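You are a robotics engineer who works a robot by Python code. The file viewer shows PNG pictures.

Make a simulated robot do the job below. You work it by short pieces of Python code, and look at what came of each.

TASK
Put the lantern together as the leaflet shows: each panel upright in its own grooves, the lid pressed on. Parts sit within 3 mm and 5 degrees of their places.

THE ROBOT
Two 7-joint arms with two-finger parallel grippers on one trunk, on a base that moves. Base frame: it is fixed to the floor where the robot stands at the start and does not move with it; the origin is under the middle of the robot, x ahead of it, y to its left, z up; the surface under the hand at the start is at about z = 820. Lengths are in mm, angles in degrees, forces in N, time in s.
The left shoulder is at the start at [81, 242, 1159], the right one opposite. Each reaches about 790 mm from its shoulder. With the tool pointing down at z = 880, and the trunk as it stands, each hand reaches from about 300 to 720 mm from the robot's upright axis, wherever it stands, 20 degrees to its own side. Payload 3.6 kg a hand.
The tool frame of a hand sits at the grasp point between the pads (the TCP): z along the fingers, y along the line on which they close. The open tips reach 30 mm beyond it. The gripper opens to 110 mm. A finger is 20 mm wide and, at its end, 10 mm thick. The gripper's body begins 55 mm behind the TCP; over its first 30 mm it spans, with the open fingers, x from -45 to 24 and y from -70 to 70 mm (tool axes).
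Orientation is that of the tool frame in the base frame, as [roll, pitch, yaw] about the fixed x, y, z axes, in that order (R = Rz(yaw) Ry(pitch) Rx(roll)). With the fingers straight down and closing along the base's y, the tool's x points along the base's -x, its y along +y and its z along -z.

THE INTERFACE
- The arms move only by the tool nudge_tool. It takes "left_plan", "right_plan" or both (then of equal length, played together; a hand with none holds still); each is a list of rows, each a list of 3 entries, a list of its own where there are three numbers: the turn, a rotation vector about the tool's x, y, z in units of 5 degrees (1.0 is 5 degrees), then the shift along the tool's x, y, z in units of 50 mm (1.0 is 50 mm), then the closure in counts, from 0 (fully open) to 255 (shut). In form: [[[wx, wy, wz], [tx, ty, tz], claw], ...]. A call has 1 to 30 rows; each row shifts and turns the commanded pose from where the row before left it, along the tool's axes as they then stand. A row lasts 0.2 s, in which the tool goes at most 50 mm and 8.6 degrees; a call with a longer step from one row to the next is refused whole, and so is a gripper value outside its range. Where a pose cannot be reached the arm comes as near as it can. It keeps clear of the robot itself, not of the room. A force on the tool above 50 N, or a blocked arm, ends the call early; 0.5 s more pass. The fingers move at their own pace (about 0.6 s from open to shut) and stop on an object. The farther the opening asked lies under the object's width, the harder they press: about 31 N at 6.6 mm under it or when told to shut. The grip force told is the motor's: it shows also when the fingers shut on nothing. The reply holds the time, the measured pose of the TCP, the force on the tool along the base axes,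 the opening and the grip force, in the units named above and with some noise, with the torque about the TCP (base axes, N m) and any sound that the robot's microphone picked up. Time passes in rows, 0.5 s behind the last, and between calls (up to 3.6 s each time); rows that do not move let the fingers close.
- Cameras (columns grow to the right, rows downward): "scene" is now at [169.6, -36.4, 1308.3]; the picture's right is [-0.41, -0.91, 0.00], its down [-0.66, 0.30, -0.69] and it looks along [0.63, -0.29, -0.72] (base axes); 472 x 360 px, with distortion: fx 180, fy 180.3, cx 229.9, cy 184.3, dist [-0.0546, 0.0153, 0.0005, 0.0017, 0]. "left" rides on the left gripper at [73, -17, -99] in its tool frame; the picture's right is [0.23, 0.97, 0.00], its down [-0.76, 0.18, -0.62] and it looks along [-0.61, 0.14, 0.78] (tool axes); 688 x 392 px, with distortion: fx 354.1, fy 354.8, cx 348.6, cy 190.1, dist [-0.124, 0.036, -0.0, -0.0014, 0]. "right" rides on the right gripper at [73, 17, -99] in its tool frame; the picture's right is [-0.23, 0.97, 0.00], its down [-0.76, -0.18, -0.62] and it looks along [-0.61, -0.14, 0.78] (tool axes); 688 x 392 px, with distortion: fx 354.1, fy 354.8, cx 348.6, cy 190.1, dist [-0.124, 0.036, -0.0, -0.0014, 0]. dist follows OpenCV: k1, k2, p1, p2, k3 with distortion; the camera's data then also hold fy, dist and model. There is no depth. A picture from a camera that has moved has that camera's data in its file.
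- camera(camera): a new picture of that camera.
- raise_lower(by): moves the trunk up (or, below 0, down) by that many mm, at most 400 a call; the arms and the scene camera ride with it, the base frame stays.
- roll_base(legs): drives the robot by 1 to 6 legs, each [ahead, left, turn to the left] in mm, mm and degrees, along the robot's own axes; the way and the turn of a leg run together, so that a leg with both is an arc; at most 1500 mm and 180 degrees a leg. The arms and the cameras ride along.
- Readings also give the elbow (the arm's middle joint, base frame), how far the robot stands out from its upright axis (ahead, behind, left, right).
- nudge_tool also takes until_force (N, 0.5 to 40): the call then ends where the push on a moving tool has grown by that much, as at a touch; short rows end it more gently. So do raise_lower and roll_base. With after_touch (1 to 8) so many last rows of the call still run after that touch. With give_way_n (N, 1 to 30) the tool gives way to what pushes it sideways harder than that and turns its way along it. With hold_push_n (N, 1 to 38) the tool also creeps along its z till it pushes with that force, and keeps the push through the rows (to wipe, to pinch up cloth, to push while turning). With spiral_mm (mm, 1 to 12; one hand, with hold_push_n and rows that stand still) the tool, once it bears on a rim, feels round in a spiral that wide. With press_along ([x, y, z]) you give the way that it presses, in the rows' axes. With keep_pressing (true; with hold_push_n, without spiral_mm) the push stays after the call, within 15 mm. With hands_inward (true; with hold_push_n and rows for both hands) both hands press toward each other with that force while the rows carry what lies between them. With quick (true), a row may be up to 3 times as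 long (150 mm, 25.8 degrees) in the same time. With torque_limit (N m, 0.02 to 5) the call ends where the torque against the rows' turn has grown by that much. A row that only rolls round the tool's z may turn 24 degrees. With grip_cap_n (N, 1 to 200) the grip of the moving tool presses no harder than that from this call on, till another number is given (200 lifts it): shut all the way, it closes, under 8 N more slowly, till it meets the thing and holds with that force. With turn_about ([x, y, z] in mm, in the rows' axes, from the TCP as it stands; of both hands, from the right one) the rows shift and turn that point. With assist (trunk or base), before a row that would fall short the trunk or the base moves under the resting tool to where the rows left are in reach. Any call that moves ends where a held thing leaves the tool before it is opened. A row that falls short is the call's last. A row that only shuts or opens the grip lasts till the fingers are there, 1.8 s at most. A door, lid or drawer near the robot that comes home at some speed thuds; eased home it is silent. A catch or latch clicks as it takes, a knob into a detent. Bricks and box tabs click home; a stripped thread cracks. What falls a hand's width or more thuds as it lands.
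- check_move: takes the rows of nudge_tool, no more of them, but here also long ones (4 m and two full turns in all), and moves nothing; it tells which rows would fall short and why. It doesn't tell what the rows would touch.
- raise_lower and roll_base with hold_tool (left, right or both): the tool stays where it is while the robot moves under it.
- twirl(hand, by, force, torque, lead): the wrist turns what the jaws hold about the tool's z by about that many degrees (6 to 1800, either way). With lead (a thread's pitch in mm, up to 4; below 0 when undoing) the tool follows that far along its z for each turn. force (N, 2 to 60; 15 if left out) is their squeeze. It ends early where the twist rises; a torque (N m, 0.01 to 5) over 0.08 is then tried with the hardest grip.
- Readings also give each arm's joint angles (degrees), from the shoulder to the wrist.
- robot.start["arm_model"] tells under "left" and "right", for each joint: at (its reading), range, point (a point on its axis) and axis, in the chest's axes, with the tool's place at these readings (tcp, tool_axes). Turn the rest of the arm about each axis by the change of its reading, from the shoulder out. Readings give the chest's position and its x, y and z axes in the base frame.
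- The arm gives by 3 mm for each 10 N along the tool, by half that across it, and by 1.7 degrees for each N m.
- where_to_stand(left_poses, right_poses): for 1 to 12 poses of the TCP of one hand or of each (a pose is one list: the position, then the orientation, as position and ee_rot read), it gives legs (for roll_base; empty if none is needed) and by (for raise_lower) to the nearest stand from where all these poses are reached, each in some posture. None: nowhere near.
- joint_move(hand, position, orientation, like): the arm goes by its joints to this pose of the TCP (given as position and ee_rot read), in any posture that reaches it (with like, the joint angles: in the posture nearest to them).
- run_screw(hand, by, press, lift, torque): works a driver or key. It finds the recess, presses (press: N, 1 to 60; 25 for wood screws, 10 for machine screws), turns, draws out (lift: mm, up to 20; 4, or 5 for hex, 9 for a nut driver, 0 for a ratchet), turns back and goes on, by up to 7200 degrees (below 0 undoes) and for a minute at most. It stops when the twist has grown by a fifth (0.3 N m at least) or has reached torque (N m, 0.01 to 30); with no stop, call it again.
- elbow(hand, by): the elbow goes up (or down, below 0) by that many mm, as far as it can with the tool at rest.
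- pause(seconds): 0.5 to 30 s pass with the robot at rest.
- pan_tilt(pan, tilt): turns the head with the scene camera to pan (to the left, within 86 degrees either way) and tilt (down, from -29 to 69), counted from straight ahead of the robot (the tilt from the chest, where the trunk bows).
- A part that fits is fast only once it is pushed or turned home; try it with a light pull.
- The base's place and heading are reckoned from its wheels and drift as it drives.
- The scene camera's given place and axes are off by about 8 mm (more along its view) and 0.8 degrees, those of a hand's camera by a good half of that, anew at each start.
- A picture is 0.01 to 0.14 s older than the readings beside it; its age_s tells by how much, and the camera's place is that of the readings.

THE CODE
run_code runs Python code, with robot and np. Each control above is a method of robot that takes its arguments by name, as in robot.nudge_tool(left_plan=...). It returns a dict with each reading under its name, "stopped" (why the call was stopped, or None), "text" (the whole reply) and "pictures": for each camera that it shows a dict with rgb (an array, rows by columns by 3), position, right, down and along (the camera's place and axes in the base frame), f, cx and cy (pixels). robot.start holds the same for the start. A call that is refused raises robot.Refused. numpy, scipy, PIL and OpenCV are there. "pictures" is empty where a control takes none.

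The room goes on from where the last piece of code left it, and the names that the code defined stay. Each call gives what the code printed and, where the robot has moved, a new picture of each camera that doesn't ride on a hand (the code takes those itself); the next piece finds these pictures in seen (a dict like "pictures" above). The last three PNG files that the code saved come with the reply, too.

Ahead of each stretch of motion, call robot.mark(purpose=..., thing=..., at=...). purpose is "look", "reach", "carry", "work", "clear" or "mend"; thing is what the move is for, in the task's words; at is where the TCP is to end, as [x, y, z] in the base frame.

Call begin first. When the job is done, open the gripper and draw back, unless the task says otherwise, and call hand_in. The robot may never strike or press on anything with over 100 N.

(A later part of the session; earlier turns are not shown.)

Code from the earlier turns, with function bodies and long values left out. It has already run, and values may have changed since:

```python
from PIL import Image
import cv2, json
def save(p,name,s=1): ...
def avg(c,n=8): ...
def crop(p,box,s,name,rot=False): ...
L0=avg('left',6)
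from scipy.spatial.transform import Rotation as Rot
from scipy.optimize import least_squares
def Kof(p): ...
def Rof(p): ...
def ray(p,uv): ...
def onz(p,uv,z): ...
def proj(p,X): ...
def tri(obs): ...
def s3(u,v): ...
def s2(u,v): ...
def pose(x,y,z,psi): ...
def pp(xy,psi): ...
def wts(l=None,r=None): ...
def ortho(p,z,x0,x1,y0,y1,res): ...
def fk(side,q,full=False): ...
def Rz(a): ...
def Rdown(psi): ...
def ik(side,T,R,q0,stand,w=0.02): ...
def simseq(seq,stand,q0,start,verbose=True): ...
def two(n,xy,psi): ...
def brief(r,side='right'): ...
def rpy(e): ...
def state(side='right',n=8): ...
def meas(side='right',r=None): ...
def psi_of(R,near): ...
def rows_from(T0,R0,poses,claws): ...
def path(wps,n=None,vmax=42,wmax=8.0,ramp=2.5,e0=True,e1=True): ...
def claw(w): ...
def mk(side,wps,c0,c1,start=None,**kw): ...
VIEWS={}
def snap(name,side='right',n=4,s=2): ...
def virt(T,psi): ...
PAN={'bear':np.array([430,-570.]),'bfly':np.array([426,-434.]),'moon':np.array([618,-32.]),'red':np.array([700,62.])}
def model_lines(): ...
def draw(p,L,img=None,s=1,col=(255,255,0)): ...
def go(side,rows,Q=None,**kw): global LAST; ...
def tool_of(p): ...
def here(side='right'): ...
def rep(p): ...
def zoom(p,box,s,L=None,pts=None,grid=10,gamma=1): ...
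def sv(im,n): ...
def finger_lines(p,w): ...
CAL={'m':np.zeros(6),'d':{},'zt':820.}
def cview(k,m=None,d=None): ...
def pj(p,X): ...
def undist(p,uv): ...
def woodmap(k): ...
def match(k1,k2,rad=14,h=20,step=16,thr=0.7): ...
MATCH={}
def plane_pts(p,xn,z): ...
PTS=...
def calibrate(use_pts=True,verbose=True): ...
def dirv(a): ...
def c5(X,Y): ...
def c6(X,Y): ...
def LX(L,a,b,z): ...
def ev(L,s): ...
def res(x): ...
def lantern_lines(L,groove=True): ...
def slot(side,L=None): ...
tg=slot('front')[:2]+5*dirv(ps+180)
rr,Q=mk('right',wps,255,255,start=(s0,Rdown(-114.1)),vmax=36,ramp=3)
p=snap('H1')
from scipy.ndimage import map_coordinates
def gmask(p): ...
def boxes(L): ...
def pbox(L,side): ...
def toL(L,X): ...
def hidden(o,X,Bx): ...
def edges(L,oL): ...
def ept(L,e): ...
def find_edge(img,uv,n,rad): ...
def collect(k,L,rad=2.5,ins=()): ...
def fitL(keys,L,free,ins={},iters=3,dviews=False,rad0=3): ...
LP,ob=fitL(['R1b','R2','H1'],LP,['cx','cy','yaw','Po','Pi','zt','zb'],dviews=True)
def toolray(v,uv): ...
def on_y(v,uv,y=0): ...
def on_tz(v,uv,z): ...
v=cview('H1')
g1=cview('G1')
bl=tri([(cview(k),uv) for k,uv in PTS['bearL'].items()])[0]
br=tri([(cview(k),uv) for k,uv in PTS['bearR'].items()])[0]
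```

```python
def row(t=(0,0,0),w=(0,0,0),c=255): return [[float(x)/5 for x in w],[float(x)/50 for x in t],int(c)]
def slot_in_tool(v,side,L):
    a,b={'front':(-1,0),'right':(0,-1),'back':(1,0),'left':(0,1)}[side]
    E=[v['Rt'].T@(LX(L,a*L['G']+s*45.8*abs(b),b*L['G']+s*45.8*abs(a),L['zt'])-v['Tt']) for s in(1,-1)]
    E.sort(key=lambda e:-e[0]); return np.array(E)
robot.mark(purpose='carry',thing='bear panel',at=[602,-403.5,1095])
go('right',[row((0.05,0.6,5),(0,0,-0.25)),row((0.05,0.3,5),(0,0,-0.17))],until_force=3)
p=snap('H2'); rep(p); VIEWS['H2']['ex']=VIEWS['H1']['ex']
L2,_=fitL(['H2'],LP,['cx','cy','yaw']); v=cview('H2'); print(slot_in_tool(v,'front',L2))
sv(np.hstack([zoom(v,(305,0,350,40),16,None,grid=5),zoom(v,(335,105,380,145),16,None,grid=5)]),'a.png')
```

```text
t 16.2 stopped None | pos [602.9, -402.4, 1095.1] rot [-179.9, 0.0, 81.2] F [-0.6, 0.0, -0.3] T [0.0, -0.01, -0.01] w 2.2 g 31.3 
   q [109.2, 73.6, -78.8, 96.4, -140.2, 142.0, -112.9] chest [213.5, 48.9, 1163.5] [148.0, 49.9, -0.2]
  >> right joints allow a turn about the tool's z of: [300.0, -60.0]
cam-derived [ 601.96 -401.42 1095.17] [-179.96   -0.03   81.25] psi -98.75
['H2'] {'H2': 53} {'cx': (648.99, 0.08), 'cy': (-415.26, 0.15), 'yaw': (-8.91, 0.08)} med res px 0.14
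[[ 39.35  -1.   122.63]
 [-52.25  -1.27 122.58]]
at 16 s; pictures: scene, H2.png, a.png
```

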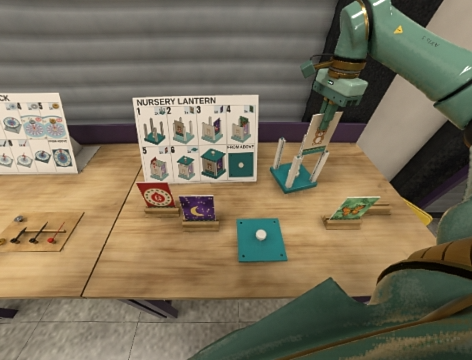

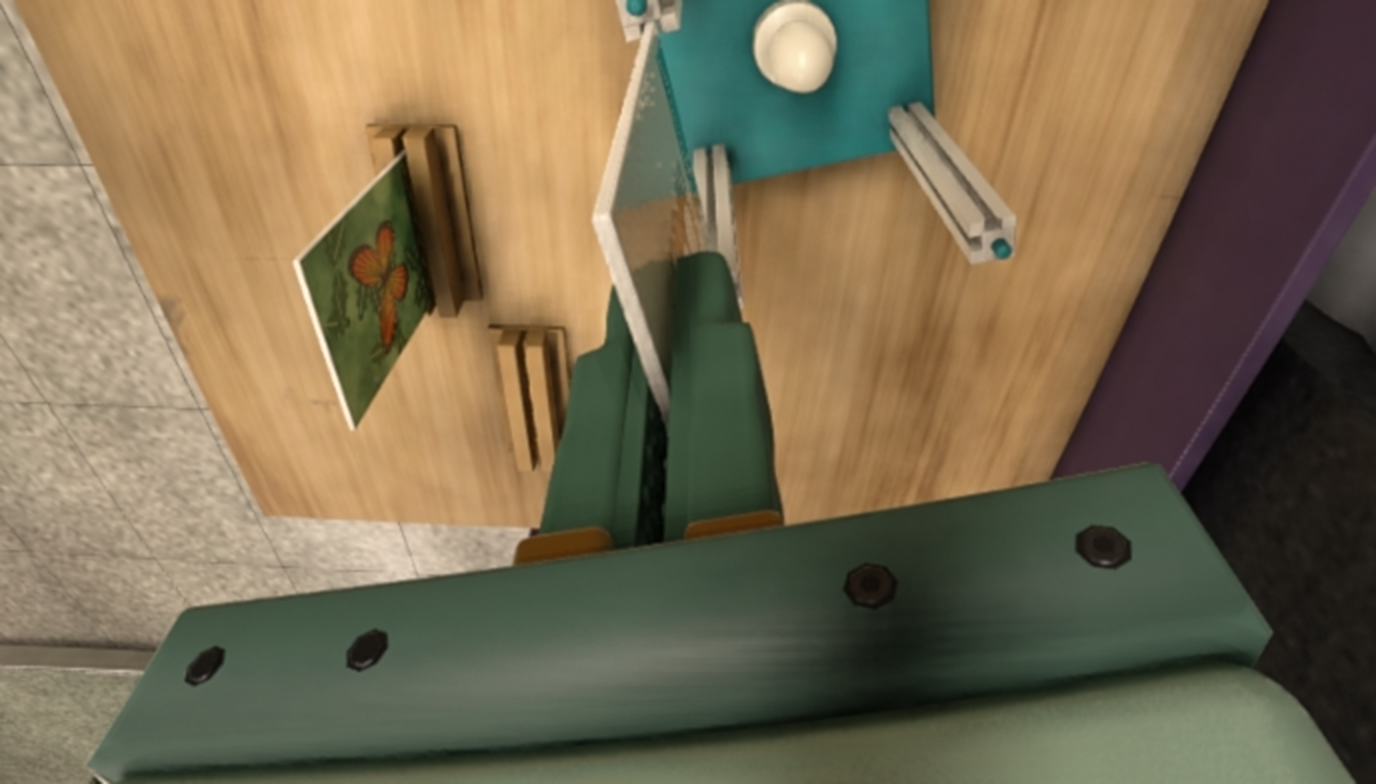

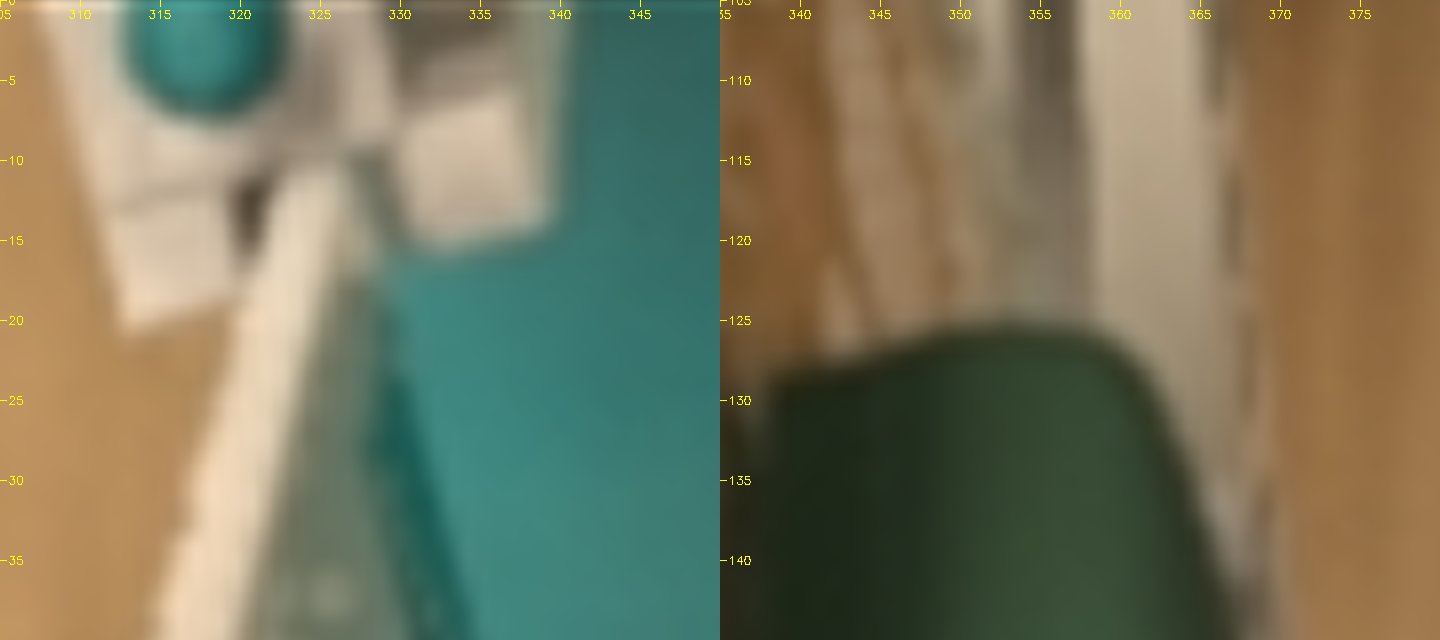

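```python
robot.mark(purpose='carry',thing='bear panel',at=[601.3,-403.5,962])
rr=[row((-1.3,-0.2,1)),row((0,0,3)),row((0,0,4))]+[row((0,0,10))]*13
go('right',rr,until_force=4)
p=snap('H3'); rep(p)
```

```text
t 22.9 stopped stopped in row 16 (right hand): the force on the tool changed by as much as was asked; the commanded pose now lies on the row's line, as far along as the tool got | pos [602.6, -403.3, 960.6] rot [180.0, 0.0, 81.2] F [-0.7, 1.2, -0.1] T [0.03, -0.02, -0.03] w 2.2 g 30.6 
   q [86.5, 77.3, -76.2, 101.2, -128.9, 111.5, -94.2] chest [213.4, 49.0, 1163.5] [148.0, 49.9, -0.2]
  >> right joints allow a turn about the tool's z of: [290.0, -80.0]
  >> stopped in row 16 (right hand): the force on the tool changed by as much as was asked; the commanded pose now lies on the row's line, as far along as the tool got
cam-derived [ 602.08 -403.55  960.67] [179.98   0.06  81.37] psi -98.63
at 23 s; pictures: scene, H3.png
```

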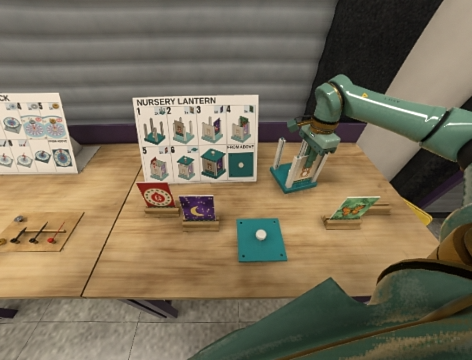

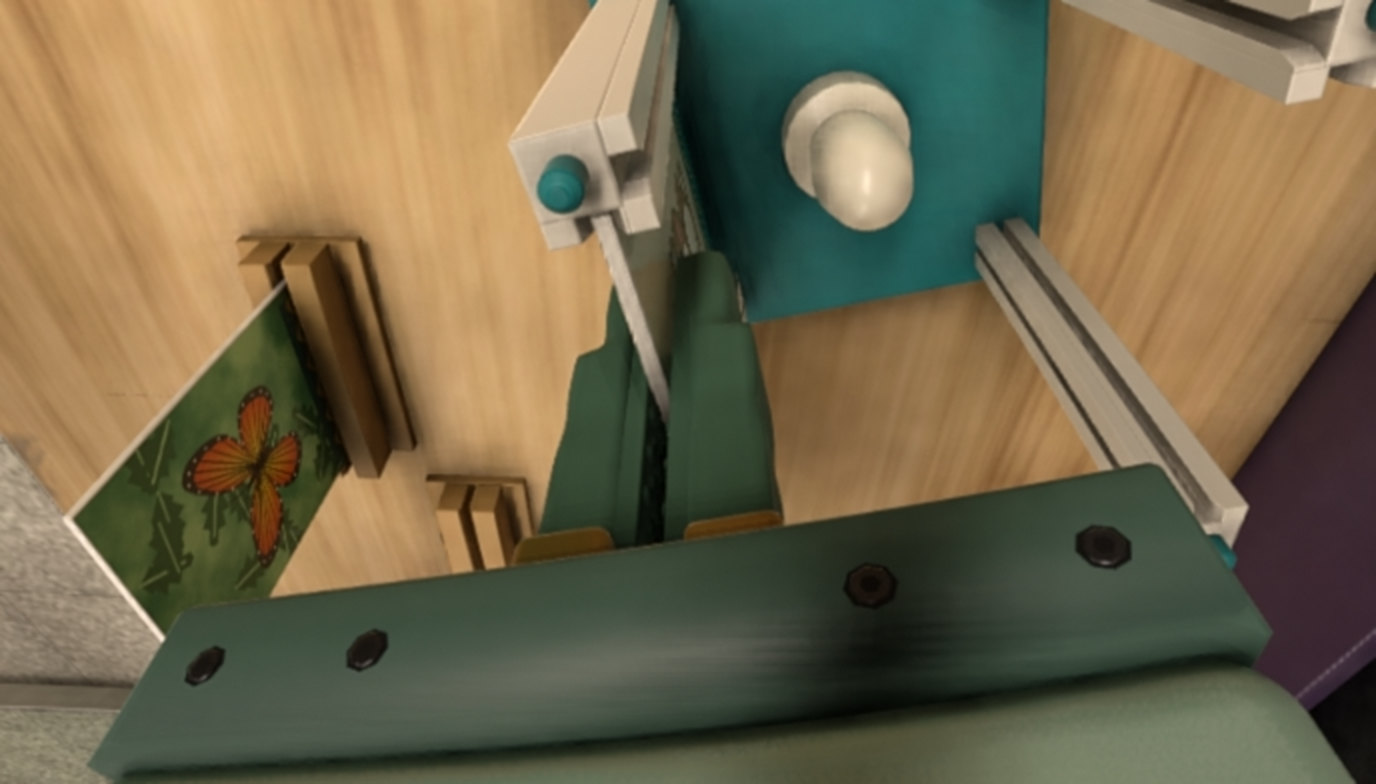

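```python
v1=cview('R1b')
sv(zoom(v1,(440,45,660,215),6),'a.png'); sv(zoom(cview('H3'),(245,50,345,140),10),'b.png')
ml=onz(v1,s2(1153,294),952.5); rl=onz(v1,s2(1284,402),952.5); print(ml,rl,ml[:2]-44.7*dirv(65.7),rl[:2]-44.7*dirv(65.7))
print(onz(L0,s2(602,316),952.5),onz(L0,s2(459,231),952.5),onz(L0,s2(727,464),952.5),onz(L0,s2(612,403),952.5))
```

```text
[629.16   6.79 952.5 ] [727.27 103.71 952.5 ] [610.77 -33.94] [708.88  62.97]
[628.07   9.15 952.5 ] [591.75 -73.13 952.5 ] [726.46 108.29 952.5 ] [690.9   24.73 952.5 ]
at 23 s; pictures: a.png, b.png
```

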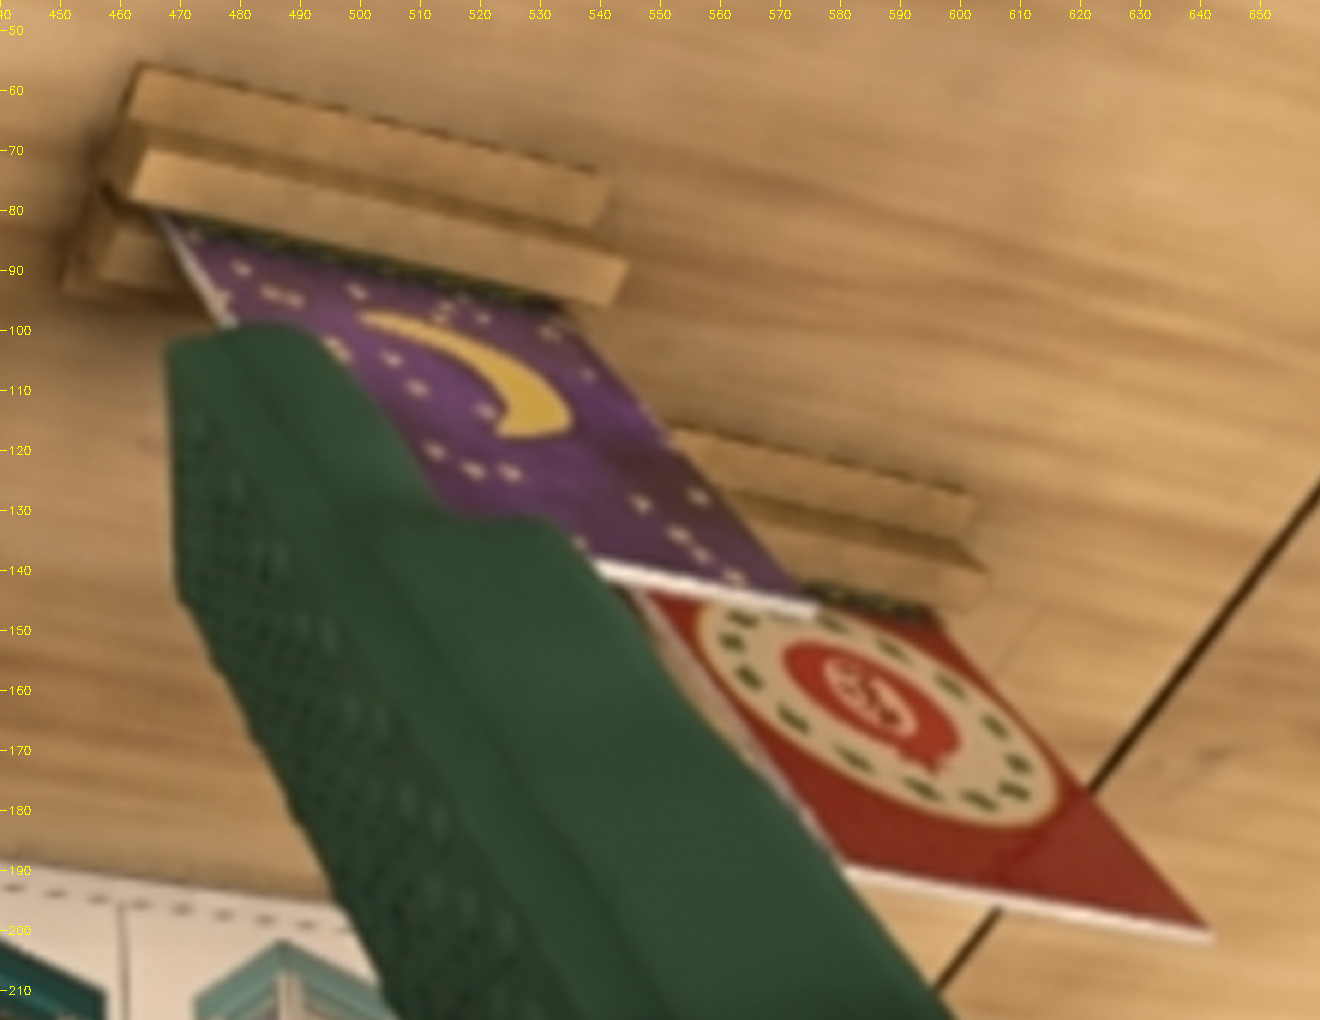

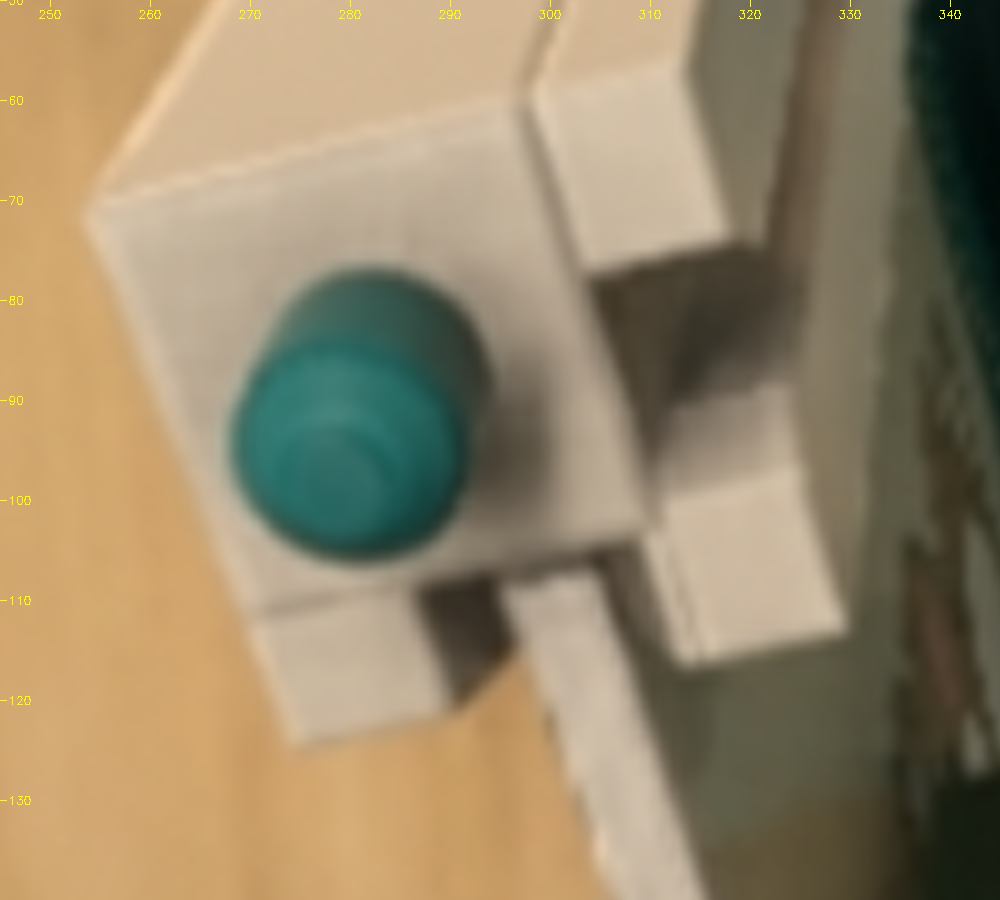

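```python
def sync(name):
    v=cview(name); return v['Tt'],v['Rt']
robot.mark(purpose='clear',thing='bear panel',at=[602,-403.5,1016])
go('right',[row(c=claw(24)),row((0,0,-12),c=claw(24)),row((0,0,-24),c=claw(28)),row((0,0,-19),c=claw(32))])
p=snap('A1'); rep(p)
hv=np.array([610.8,-34])+16*dirv(-114.2)
rr,Q=mk('right',[[595,-350,1036,-125],[588,-200,1042,-205],[*hv,1020,-294.2]],claw(32),claw(50),start=sync('A1'),wmax=8.4,ramp=2)
ck=robot.check_move(right_plan=rr)['text']; print(len(rr),ck)
if ck.startswith('every row'):
    robot.mark(purpose='reach',thing='moon panel',at=[float(hv[0]),float(hv[1]),1020])
    go('right',rr,Q); p=snap('M1'); rep(p)
```

```text
t 24.5 stopped None | pos [599.7, -404.4, 1014.4] rot [-179.9, 0.0, 81.8] F [-0.8, -0.2, -0.3] T [0.0, -0.01, 0.0] w 32.2 g 0.0 
   q [93.8, 77.0, -75.1, 100.9, -132.3, 123.2, -100.9] chest [213.5, 49.0, 1163.5] [148.0, 49.9, -0.2]
  >> right joints allow a turn about the tool's z of: [290.0, -70.0]
cam-derived [ 601.45 -403.34 1012.97] [-179.96    0.05   81.85] psi -98.15
26 every row is in reach
t 30.6 stopped None | pos [606.6, -50.1, 1022.9] rot [179.7, -0.3, -114.7] F [-0.8, 0.4, 0.0] T [0.0, 0.0, -0.05] w 50.5 g 0.1 
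   q [93.4, 27.7, -72.3, 106.6, -141.0, 134.4, 142.4] chest [213.7, 49.3, 1161.5] [148.0, 49.9, -0.2]
  >> right joints allow a turn about the tool's z of: [40.0, -330.0]
cam-derived [ 606.73  -49.72 1023.65] [ 179.75   -0.38 -114.48] psi -294.48
at 31 s; pictures: scene, A1.png, M1.png
```

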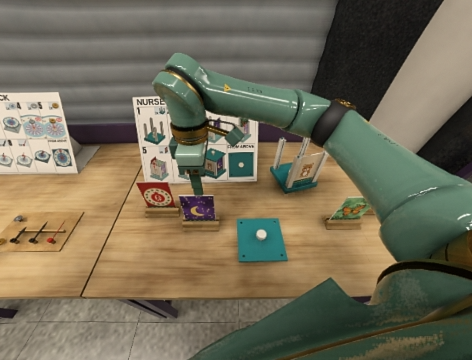

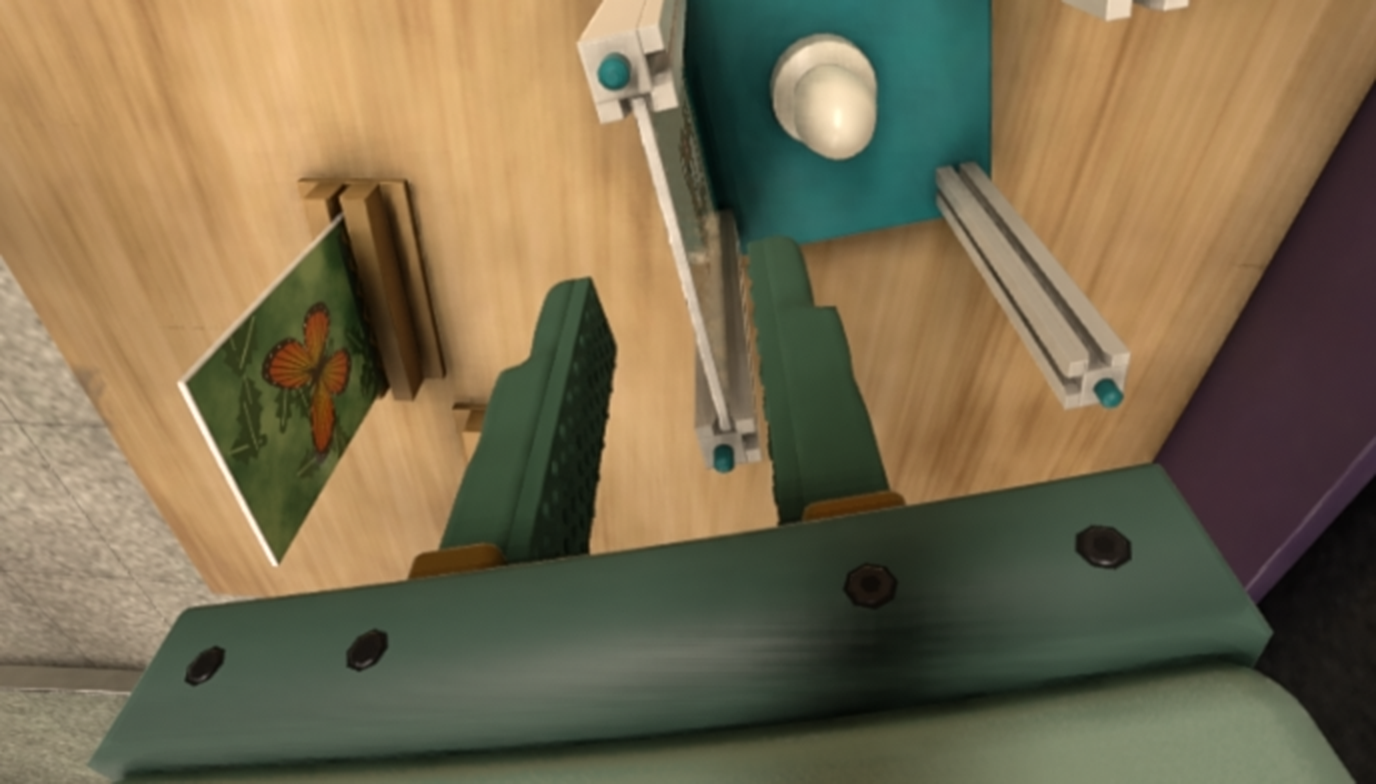

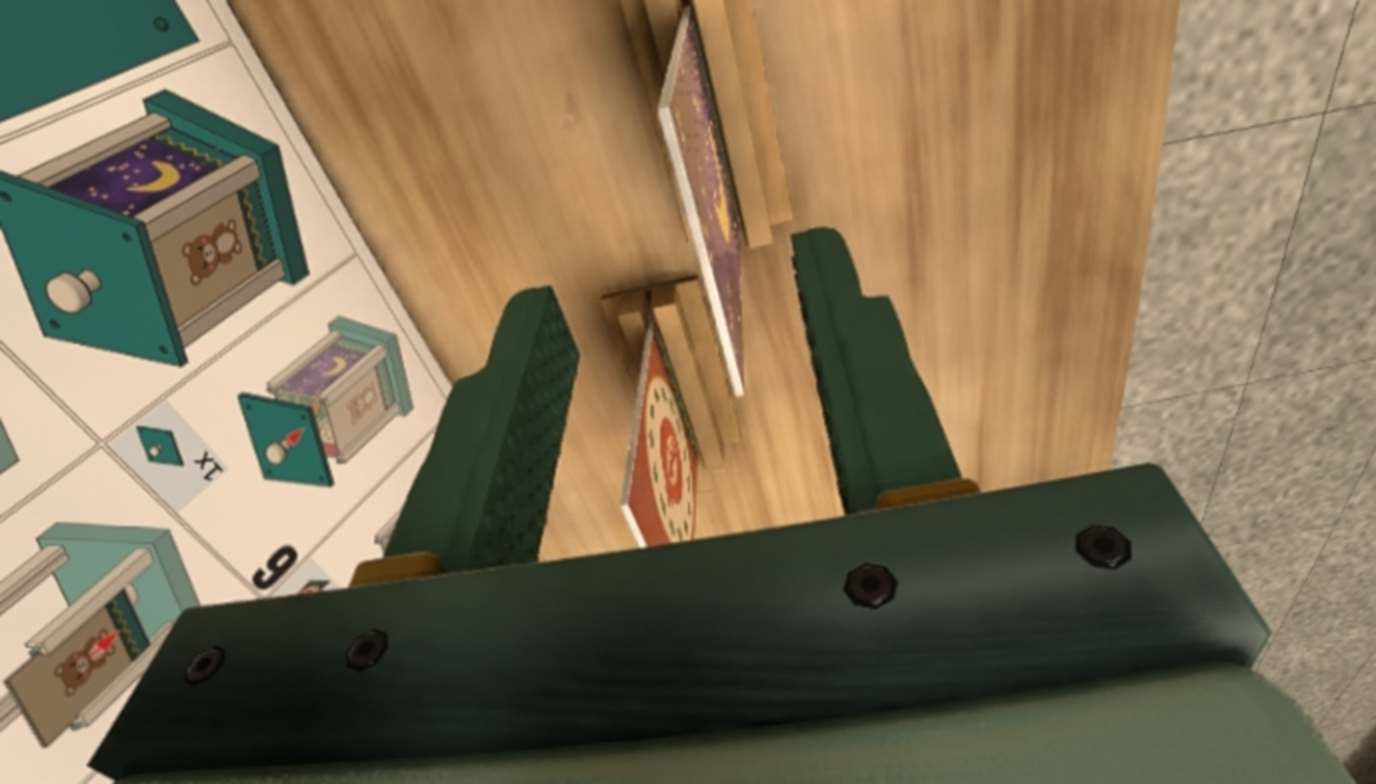

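```python
for k in VIEWS:
    if 'Tn' not in VIEWS[k]: VIEWS[k]['Tn'],VIEWS[k]['Rn']=tool_of(VIEWS[k])
PAN.update(bear=np.array([417,-571.]),bfly=np.array([423,-433.]),moon=np.array([611,-34.]),red=np.array([709,63.]))
for pr in [('R1b','M1'),('R0','M1'),('H1','A1'),('R2','A1'),('H3','A1'),('H1','H2'),('R1b','A1')]: MATCH[pr]=match(*pr,rad=6); print(pr,len(MATCH[pr]))
calibrate()
LP,ob=fitL(['R1b','R2','H1','A1','H3'],LP,['cx','cy','yaw','Po','Pi','zt','zb'],ins={'A1':['front'],'H3':['front']},dviews=True)
for k in ['R2','H1','H3','A1']: fitL([k],LP,['cx','cy','yaw'],ins={'A1':['front'],'H3':['front']})
v=cview('M1'); sv(zoom(v,(290,0,410,210),6,gamma=.8),'a.png'); sv(zoom(v,(290,130,390,280),7,gamma=.8),'b.png')
im=Image.fromarray(v['rgb']).crop((0,30,170,200)).resize((1020,1020),Image.BICUBIC).rotate(-110); im.save('c.png')
```

```text
('R1b', 'M1') 19
('R0', 'M1') 58
('H1', 'A1') 72
('R2', 'A1') 29
('H3', 'A1') 44
('H1', 'H2') 232
('R1b', 'A1') 18
mount [  4.34   4.89  -0.4   -0.15   0.1    0.03 817.59   9.54  29.98] 
  sd  [0.21 0.16 0.99 0.03 0.03 0.07 1.07 0.13 0.95]
   A1 [-0.36  0.22  0.79  0.05 -0.01 -0.04]
   G1 [ 0.83  0.34 -0.84  0.04 -0.01  0.05]
   H1 [ 0.31 -0.61  0.39 -0.06 -0.05 -0.01]
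   H2 [ 0.69 -0.53 -0.16 -0.07 -0.01  0.1 ]
   H3 [-0.03  0.35 -0.13  0.05  0.03 -0.02]
   M1 [-0.01 -0.44 -0.58 -0.    0.01 -0.04]
   R0 [-0.97  0.28 -0.86 -0.01  0.03 -0.05]
   R1b [-0.33 -0.33  0.36  0.01  0.   -0.  ]
   R2 [-0.38  0.76  0.49  0.01 -0.    0.03]
   R3 [-0.41  0.22 -0.07  0.    0.04 -0.06]
{('R1b', 'R2'): 0.38, ('R2', 'R3'): 0.15, ('R1b', 'R3'): 0.15, ('R0', 'R1b'): 0.18, ('R0', 'R2'): 0.16, ('R0', 'R3'): 0.2, ('R1b', 'H1'): 0.21, ('R2', 'H1'): 0.21, ('R3', 'H1'): 0.23, ('R3', 'G1'): 0.18, ('R2', 'G1'): 0.17, ('R0', 'H1'): 0.32, ('R1b', 'M1'): 0.24, ('R0', 'M1'): 0.32, ('H1', 'A1'): 0.25, ('R2', 'A1'): 0.24, ('H3', 'A1'): 0.23, ('H1', 'H2'): 0.18, ('R1b', 'A1'): 0.21, 'fing': 1.33, 'prior': 0.58, 'views': 0.96}
['R1b', 'R2', 'H1', 'A1', 'H3'] {'R1b': 107, 'R2': 143, 'H1': 53, 'A1': 65, 'H3': 58} {'cx': (650.03, 0.11), 'cy': (-415.8, 0.15), 'yaw': (-8.77, 0.03), 'Po': (57.96, 0.06), 'Pi': (41.88, 0.05), 'zt': (972.2, 0.21), 'zb': (841.8, 0.36)} med res px 0.09
['R2'] {'R2': 147} {'cx': (650.14, 0.08), 'cy': (-415.57, 0.06), 'yaw': (-8.74, 0.04)} med res px 0.08
['H1'] {'H1': 55} {'cx': (649.61, 0.15), 'cy': (-415.76, 0.13), 'yaw': (-8.63, 0.12)} med res px 0.12
['H3'] {'H3': 58} {'cx': (650.04, 0.04), 'cy': (-415.82, 0.04), 'yaw': (-8.81, 0.04)} med res px 0.09
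['A1'] {'A1': 65} {'cx': (650.04, 0.05), 'cy': (-415.94, 0.07), 'yaw': (-8.78, 0.04)} med res px 0.14
at 31 s; pictures: a.png, b.png, c.png
```

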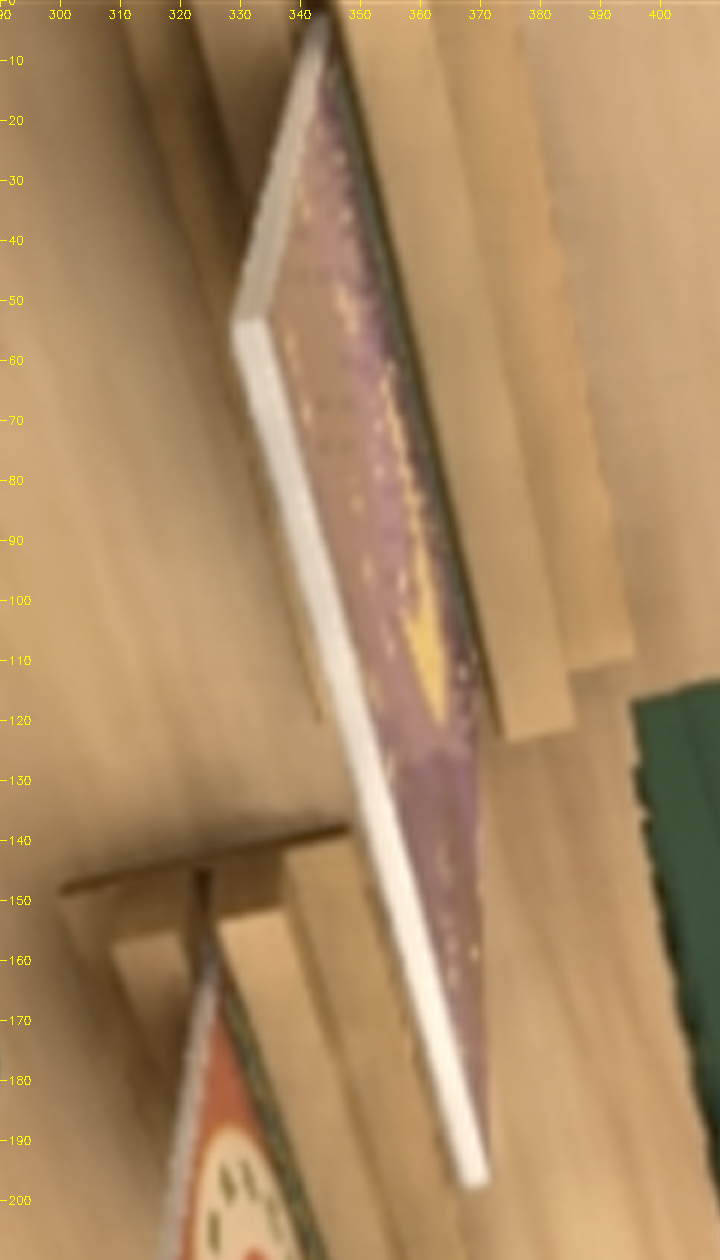

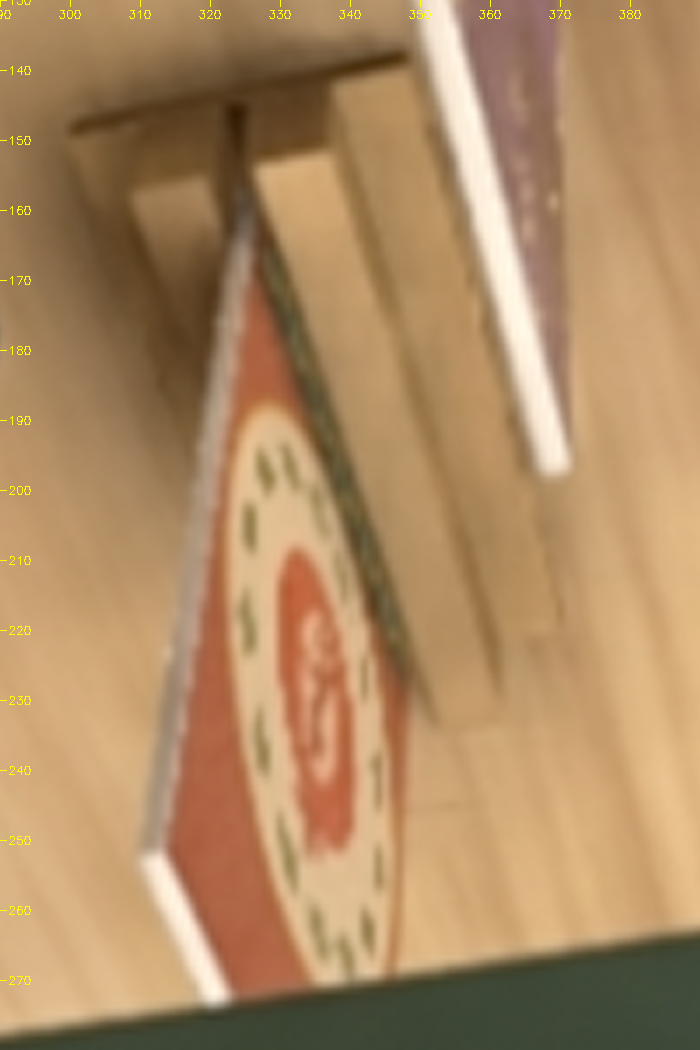

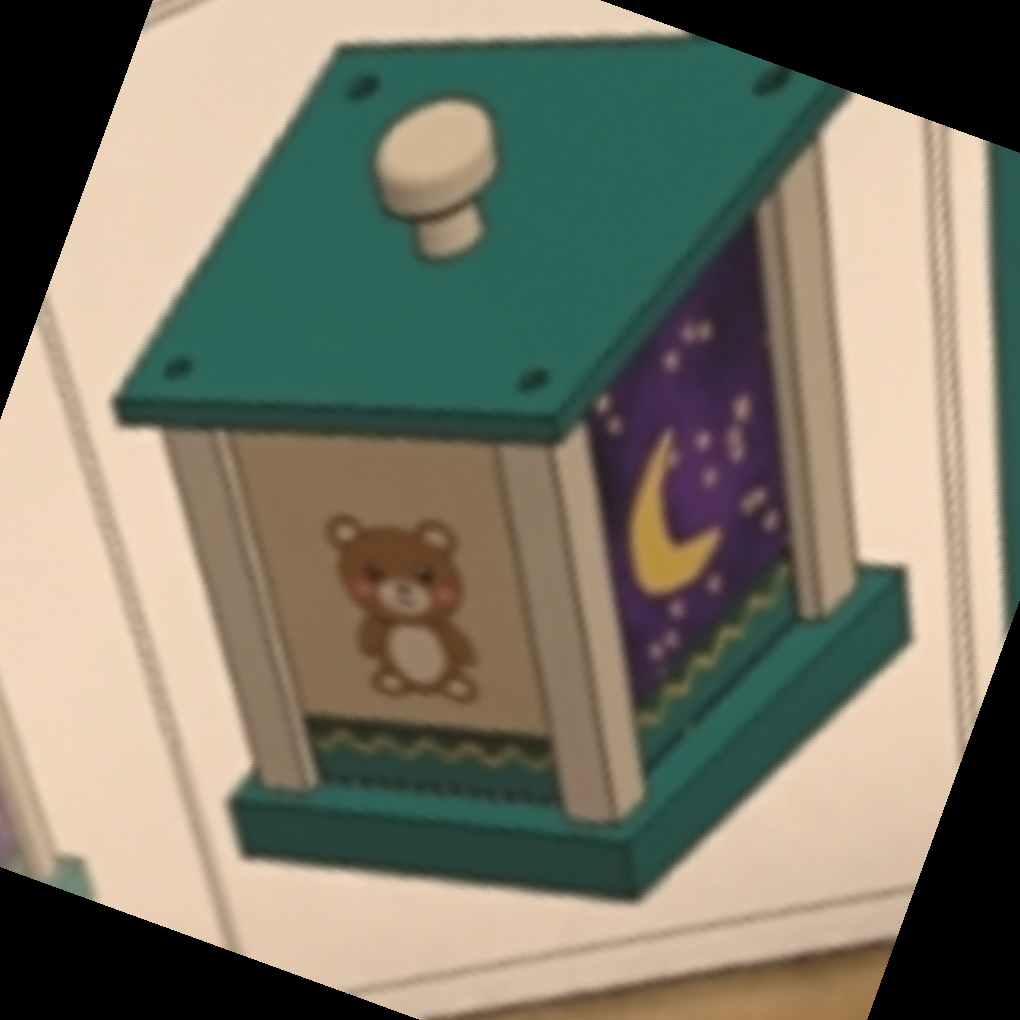

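```python
v=cview('M1'); v1=cview('R1b')
print('far corner',tri([(v,(369.4,197.7)),(v1,(576.3,146.8))]))
def panel_from(v,near,far,low,z=952.3):
    a=onz(v,near,z); b=onz(v,far,z); d=(b-a)[:2]; W=np.linalg.norm(d); d/=W; n=np.array([-d[1],d[0]])
    o,r=ray(v,low); t=((a[:2]-o[:2])@d)/(r[:2]@d); q=o+t*r
    off=(q[:2]-a[:2])@n; print('near',a,'far',b,'W %.2f psi %.2f'%(W,np.degrees(np.arctan2(d[1],d[0]))),'low point',q,'offset along tool y %.2f'%off)
    return (a+b)[:2]/2,d,n,off*(z-822)/(z-q[2])
cm,dm,nm,off=panel_from(v,(331.4,53.2),(369.4,197.7),(342.6,9)); print(cm,off)
for z in(842,846): print(z,[(onz(v,uv,z)[:2]-cm)@nm for uv in[(374,123.8),(346.8,0)]], 'red slot',onz(v,(322.9,154.3),z), onz(v,(326.4,153.5),z), onz(v,(319.3,155),z))
print('rail corner',tri([(v,(374,123.8)),(v1,(541.5,96))]),tri([(v,(386,121)),(v1,(544.5,88.5))]),tri([(v,(395.7,109)),(v1,(542.5,74.3))]))
print('red near top',tri([(v,(311.7,251.5)),(cview('R1b'),(581,190.5))]),onz(v,(311.7,251.5),952.3),onz(v1,(642,201.2),952.3))
print(v['Tt'],Rot.from_matrix(v['Rt']).as_euler('xyz',degrees=True))
```

```text
far corner (array([630.1 ,   8.45, 951.17]), [0.0, 0.0])
near [592.05 -75.45 952.3 ] far [629.61   7.65 952.3 ] W 91.20 psi 65.68 low point [587.88 -73.57 847.01] offset along tool y 4.57
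[610.83 -33.9 ] 5.660853604329527
842 [np.float64(8.379961081589254), np.float64(8.798616276759263)] red slot [681.41  15.12 842.  ] [678.27  16.46 842.  ] [684.56  13.64 842.  ]
846 [np.float64(8.528700003339557), np.float64(8.941397221627316)] red slot [679.61  13.33 846.  ] [676.52  14.65 846.  ] [682.72  11.86 846.  ]
rail corner (array([626.09,  20.26, 838.98]), [0.3, 0.3]) (array([615.66,  23.18, 840.56]), [0.2, 0.2]) (array([605.92,  28.73, 819.88]), [0.2, 0.2])
red near top (array([689.63,  21.68, 954.04]), [0.4, 0.4]) [690.62  22.54 952.3 ] [728.28 105.47 952.3 ]
[ 606.72  -50.16 1023.07] [ 179.74   -0.38 -114.52]
at 31 s; pictures: none, as the robot has not moved
```

```python
a1=cview('A1'); h3=cview('H3'); r3=cview('R3')
sv(np.hstack([zoom(a1,(295,25,340,70),14,grid=5),zoom(a1,(340,192,385,237),14,grid=5)]),'a.png')
print(slot_in_tool(h3,'front',LP), on_tz(h3,(300.2,107.7),-10.3))
for z in(951,952.3): 
    a,b=onz(r3,(316.5,58.7),z),onz(r3,(358,201.3),z); print(a,b,np.linalg.norm(a-b))
print(toL(LP,tri([(a1,(319.3,48.8)),(h3,(300.2,107.7))])[0]))
```

```text
[[ 40.65  -0.38 -11.67]
 [-50.95  -0.56 -11.63]] [ 39.5   -0.27 -10.3 ]
[ 431.75 -529.75  951.  ] [ 394.1  -613.21  951.  ] 91.56046804361603
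[ 432.09 -529.49  952.3 ] [ 394.73 -612.31  952.3 ] 90.85994580216234
[-49.25  44.96 971.88]
at 31 s; pictures: a.png
```

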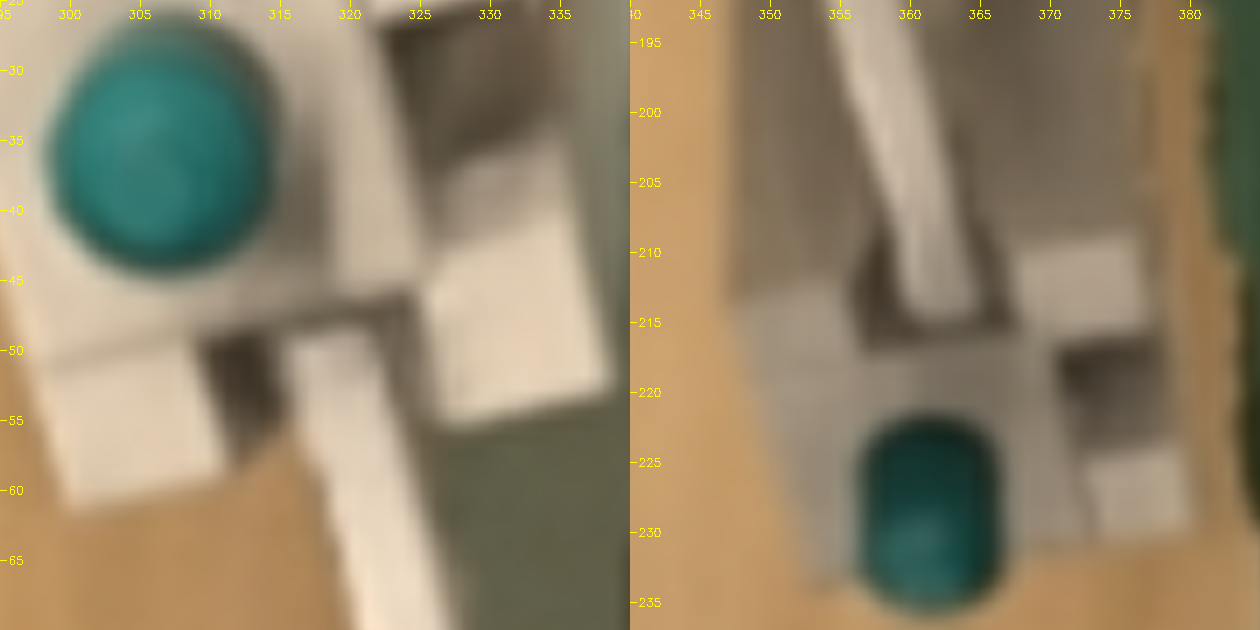

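```python
g=cm+5.3*nm-5.8*dm; ps=65.7-360
rr,Q=mk('right',[[*(g-1.5*dm),988,ps],[*g,968,ps],[*g,941.5,ps]],claw(50),claw(26),start=sync('M1'),vmax=22,ramp=1.5)
rr+=[row()]
ck=robot.check_move(right_plan=rr)['text']; print(len(rr),ck,g)
robot.mark(purpose='reach',thing='moon panel',at=[float(g[0]),float(g[1]),941.5])
go('right',rr,Q); p=snap('G2'); rep(p)
```

```text
7 every row is in reach [603.61 -37.  ]
t 32.8 stopped None | pos [604.5, -36.8, 942.6] rot [-179.8, 0.2, -114.5] F [0.2, 0.4, -0.8] T [0.0, 0.02, 0.05] w 2.3 g 31.1 
   q [83.0, 26.5, -75.0, 107.3, -147.1, 126.1, 147.3] chest [213.7, 49.3, 1161.5] [148.0, 49.9, -0.2]
  >> right joints allow a turn about the tool's z of: [30.0, -340.0]
cam-derived [603.38 -36.14 942.43] [-179.82    0.21 -114.51] psi -294.51
at 33 s; pictures: scene, G2.png
```

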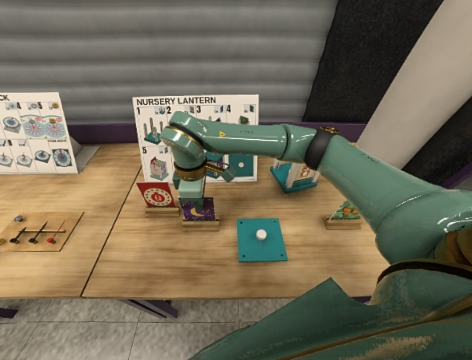

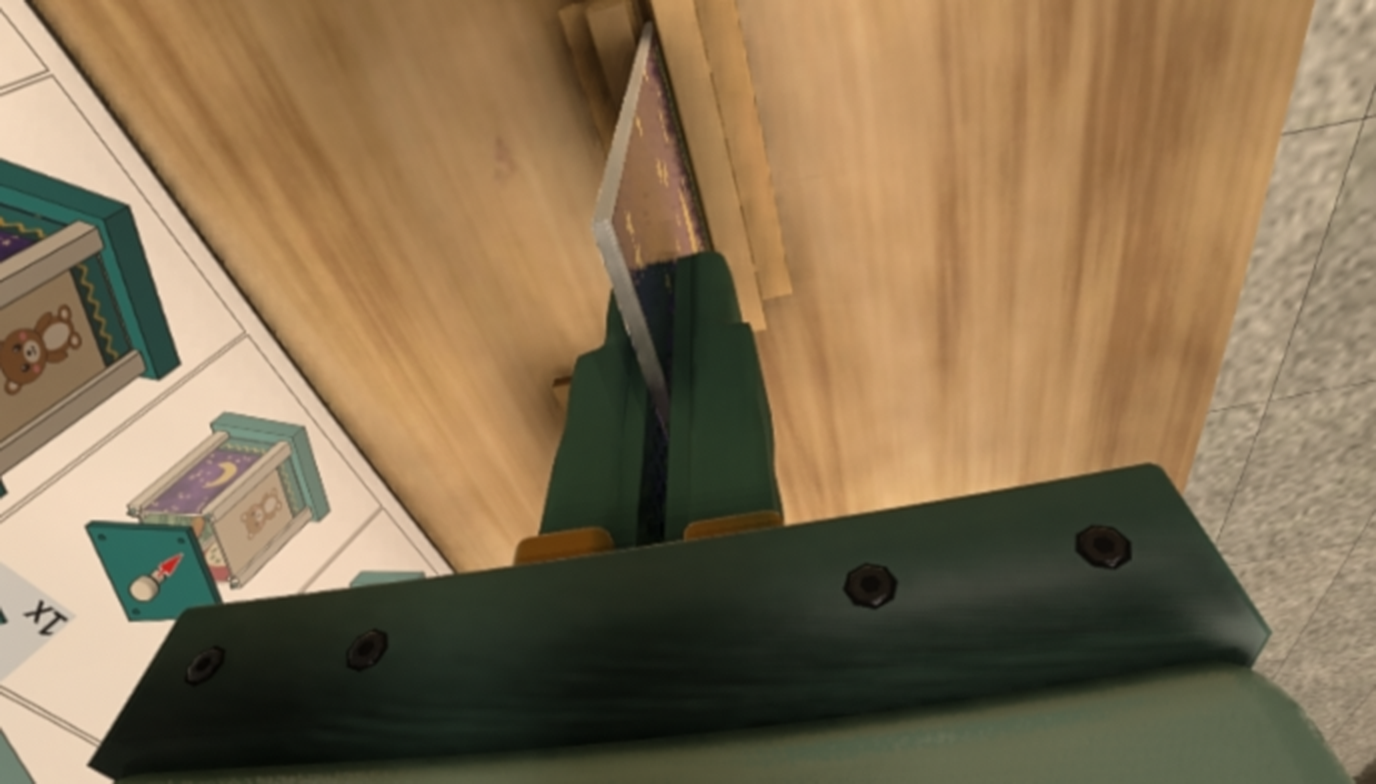

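```python
LP.update(G=49.9)
v=cview('G2'); nt=on_tz(v,(300.8,110.6),-10.6); print('near top in tool',nt)
ps=LP['yaw']-180; tg=slot('right')[:2]+(45.4-nt[0])*dirv(ps+180)
s0=v['Tt']
wps=[[*s0[:2],975,-294.4],[605,-85,1050,-280],[618,-230,1112,-242],[638,-400,1120,-202],[*tg,1114,ps],[*tg,1099,ps]]
rr,Q=mk('right',wps,255,255,start=sync('G2'),vmax=40,ramp=3)
ck=robot.check_move(right_plan=rr)['text']; print(Q,len(rr),ck)
```

```text
near top in tool [ 38.77  -0.3  -10.6 ]
[[ 603.38  -36.14  949.08 -294.51]
 [ 603.38  -36.14  969.06 -294.43]
 [ 603.59  -43.44 1001.09 -292.13]
 [ 604.32  -66.93 1033.24 -285.19]
 [ 605.5   -95.01 1057.6  -277.2 ]
 [ 607.6  -124.34 1076.5  -269.21]
 [ 610.34 -154.56 1091.65 -261.22]
 [ 613.43 -185.47 1103.08 -253.23]
 [ 616.68 -217.02 1110.4  -245.24]
 [ 619.95 -249.12 1113.63 -237.25]
 [ 623.39 -281.64 1116.03 -229.26]
 [ 627.13 -314.88 1117.93 -221.28]
 [ 631.26 -349.15 1119.26 -213.29]
 [ 635.91 -384.8  1119.93 -205.3 ]
 [ 641.54 -422.76 1119.57 -197.31]
 [ 647.11 -455.5  1117.3  -190.84]
 [ 648.98 -466.13 1105.66 -188.77]
 [ 648.98 -466.13 1099.   -188.77]] 18 every row is in reach
at 33 s; pictures: scene
```

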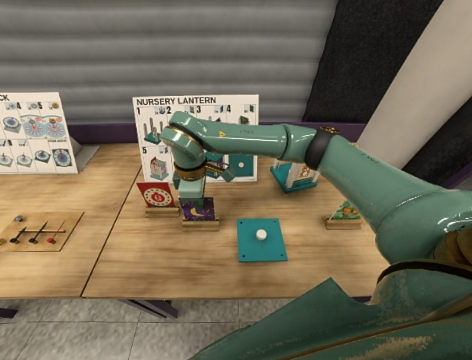

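```python
robot.mark(purpose='carry',thing='moon panel',at=[float(tg[0]),float(tg[1]),1099])
go('right',rr,Q)
EX=VIEWS['H1']['ex']
def look(name,side,ins):
    p=snap(name); p['ex']=EX; p['Tn'],p['Rn']=tool_of(p); rep(p)
    L2,_=fitL([name],LP,['cx','cy','yaw'],ins={name:ins}); v=cview(name); E=slot_in_tool(v,side,L2); print('slot ends in tool\n',E)
    sv(np.hstack([zoom(v,(305,0,350,40),16,None,grid=5),zoom(v,(280,90,325,130),16,None,grid=5)]),'a.png')
    sv(zoom(v,(170,0,540,200),3.7,lantern_lines(L2,False),grid=20),'b.png')
    return v,L2,E
v,L2,E=look('H4','right',['front'])
```

```text
t 36.7 stopped None | pos [649.9, -465.9, 1096.1] rot [-180.0, -0.1, -8.7] F [0.3, -0.1, -0.4] T [-0.02, -0.02, 0.02] w 2.3 g 31.2 
   q [127.9, 66.5, -106.4, 73.7, -127.7, 127.7, -30.5] chest [213.6, 49.0, 1161.5] [148.0, 49.9, -0.2]
  >> right joints allow a turn about the tool's z of: [220.0, -140.0]
cam-derived [ 648.52 -465.57 1096.91] [180.    -0.07  -8.71] psi -188.71
['H4'] {'H4': 65} {'cx': (647.82, 0.09), 'cy': (-414.29, 0.12), 'yaw': (-8.72, 0.08)} med res px 0.14
slot ends in tool
 [[ 37.17  -0.68 124.76]
 [-54.43  -0.7  124.64]]
at 37 s; pictures: scene, H4.png, a.png, b.png
```

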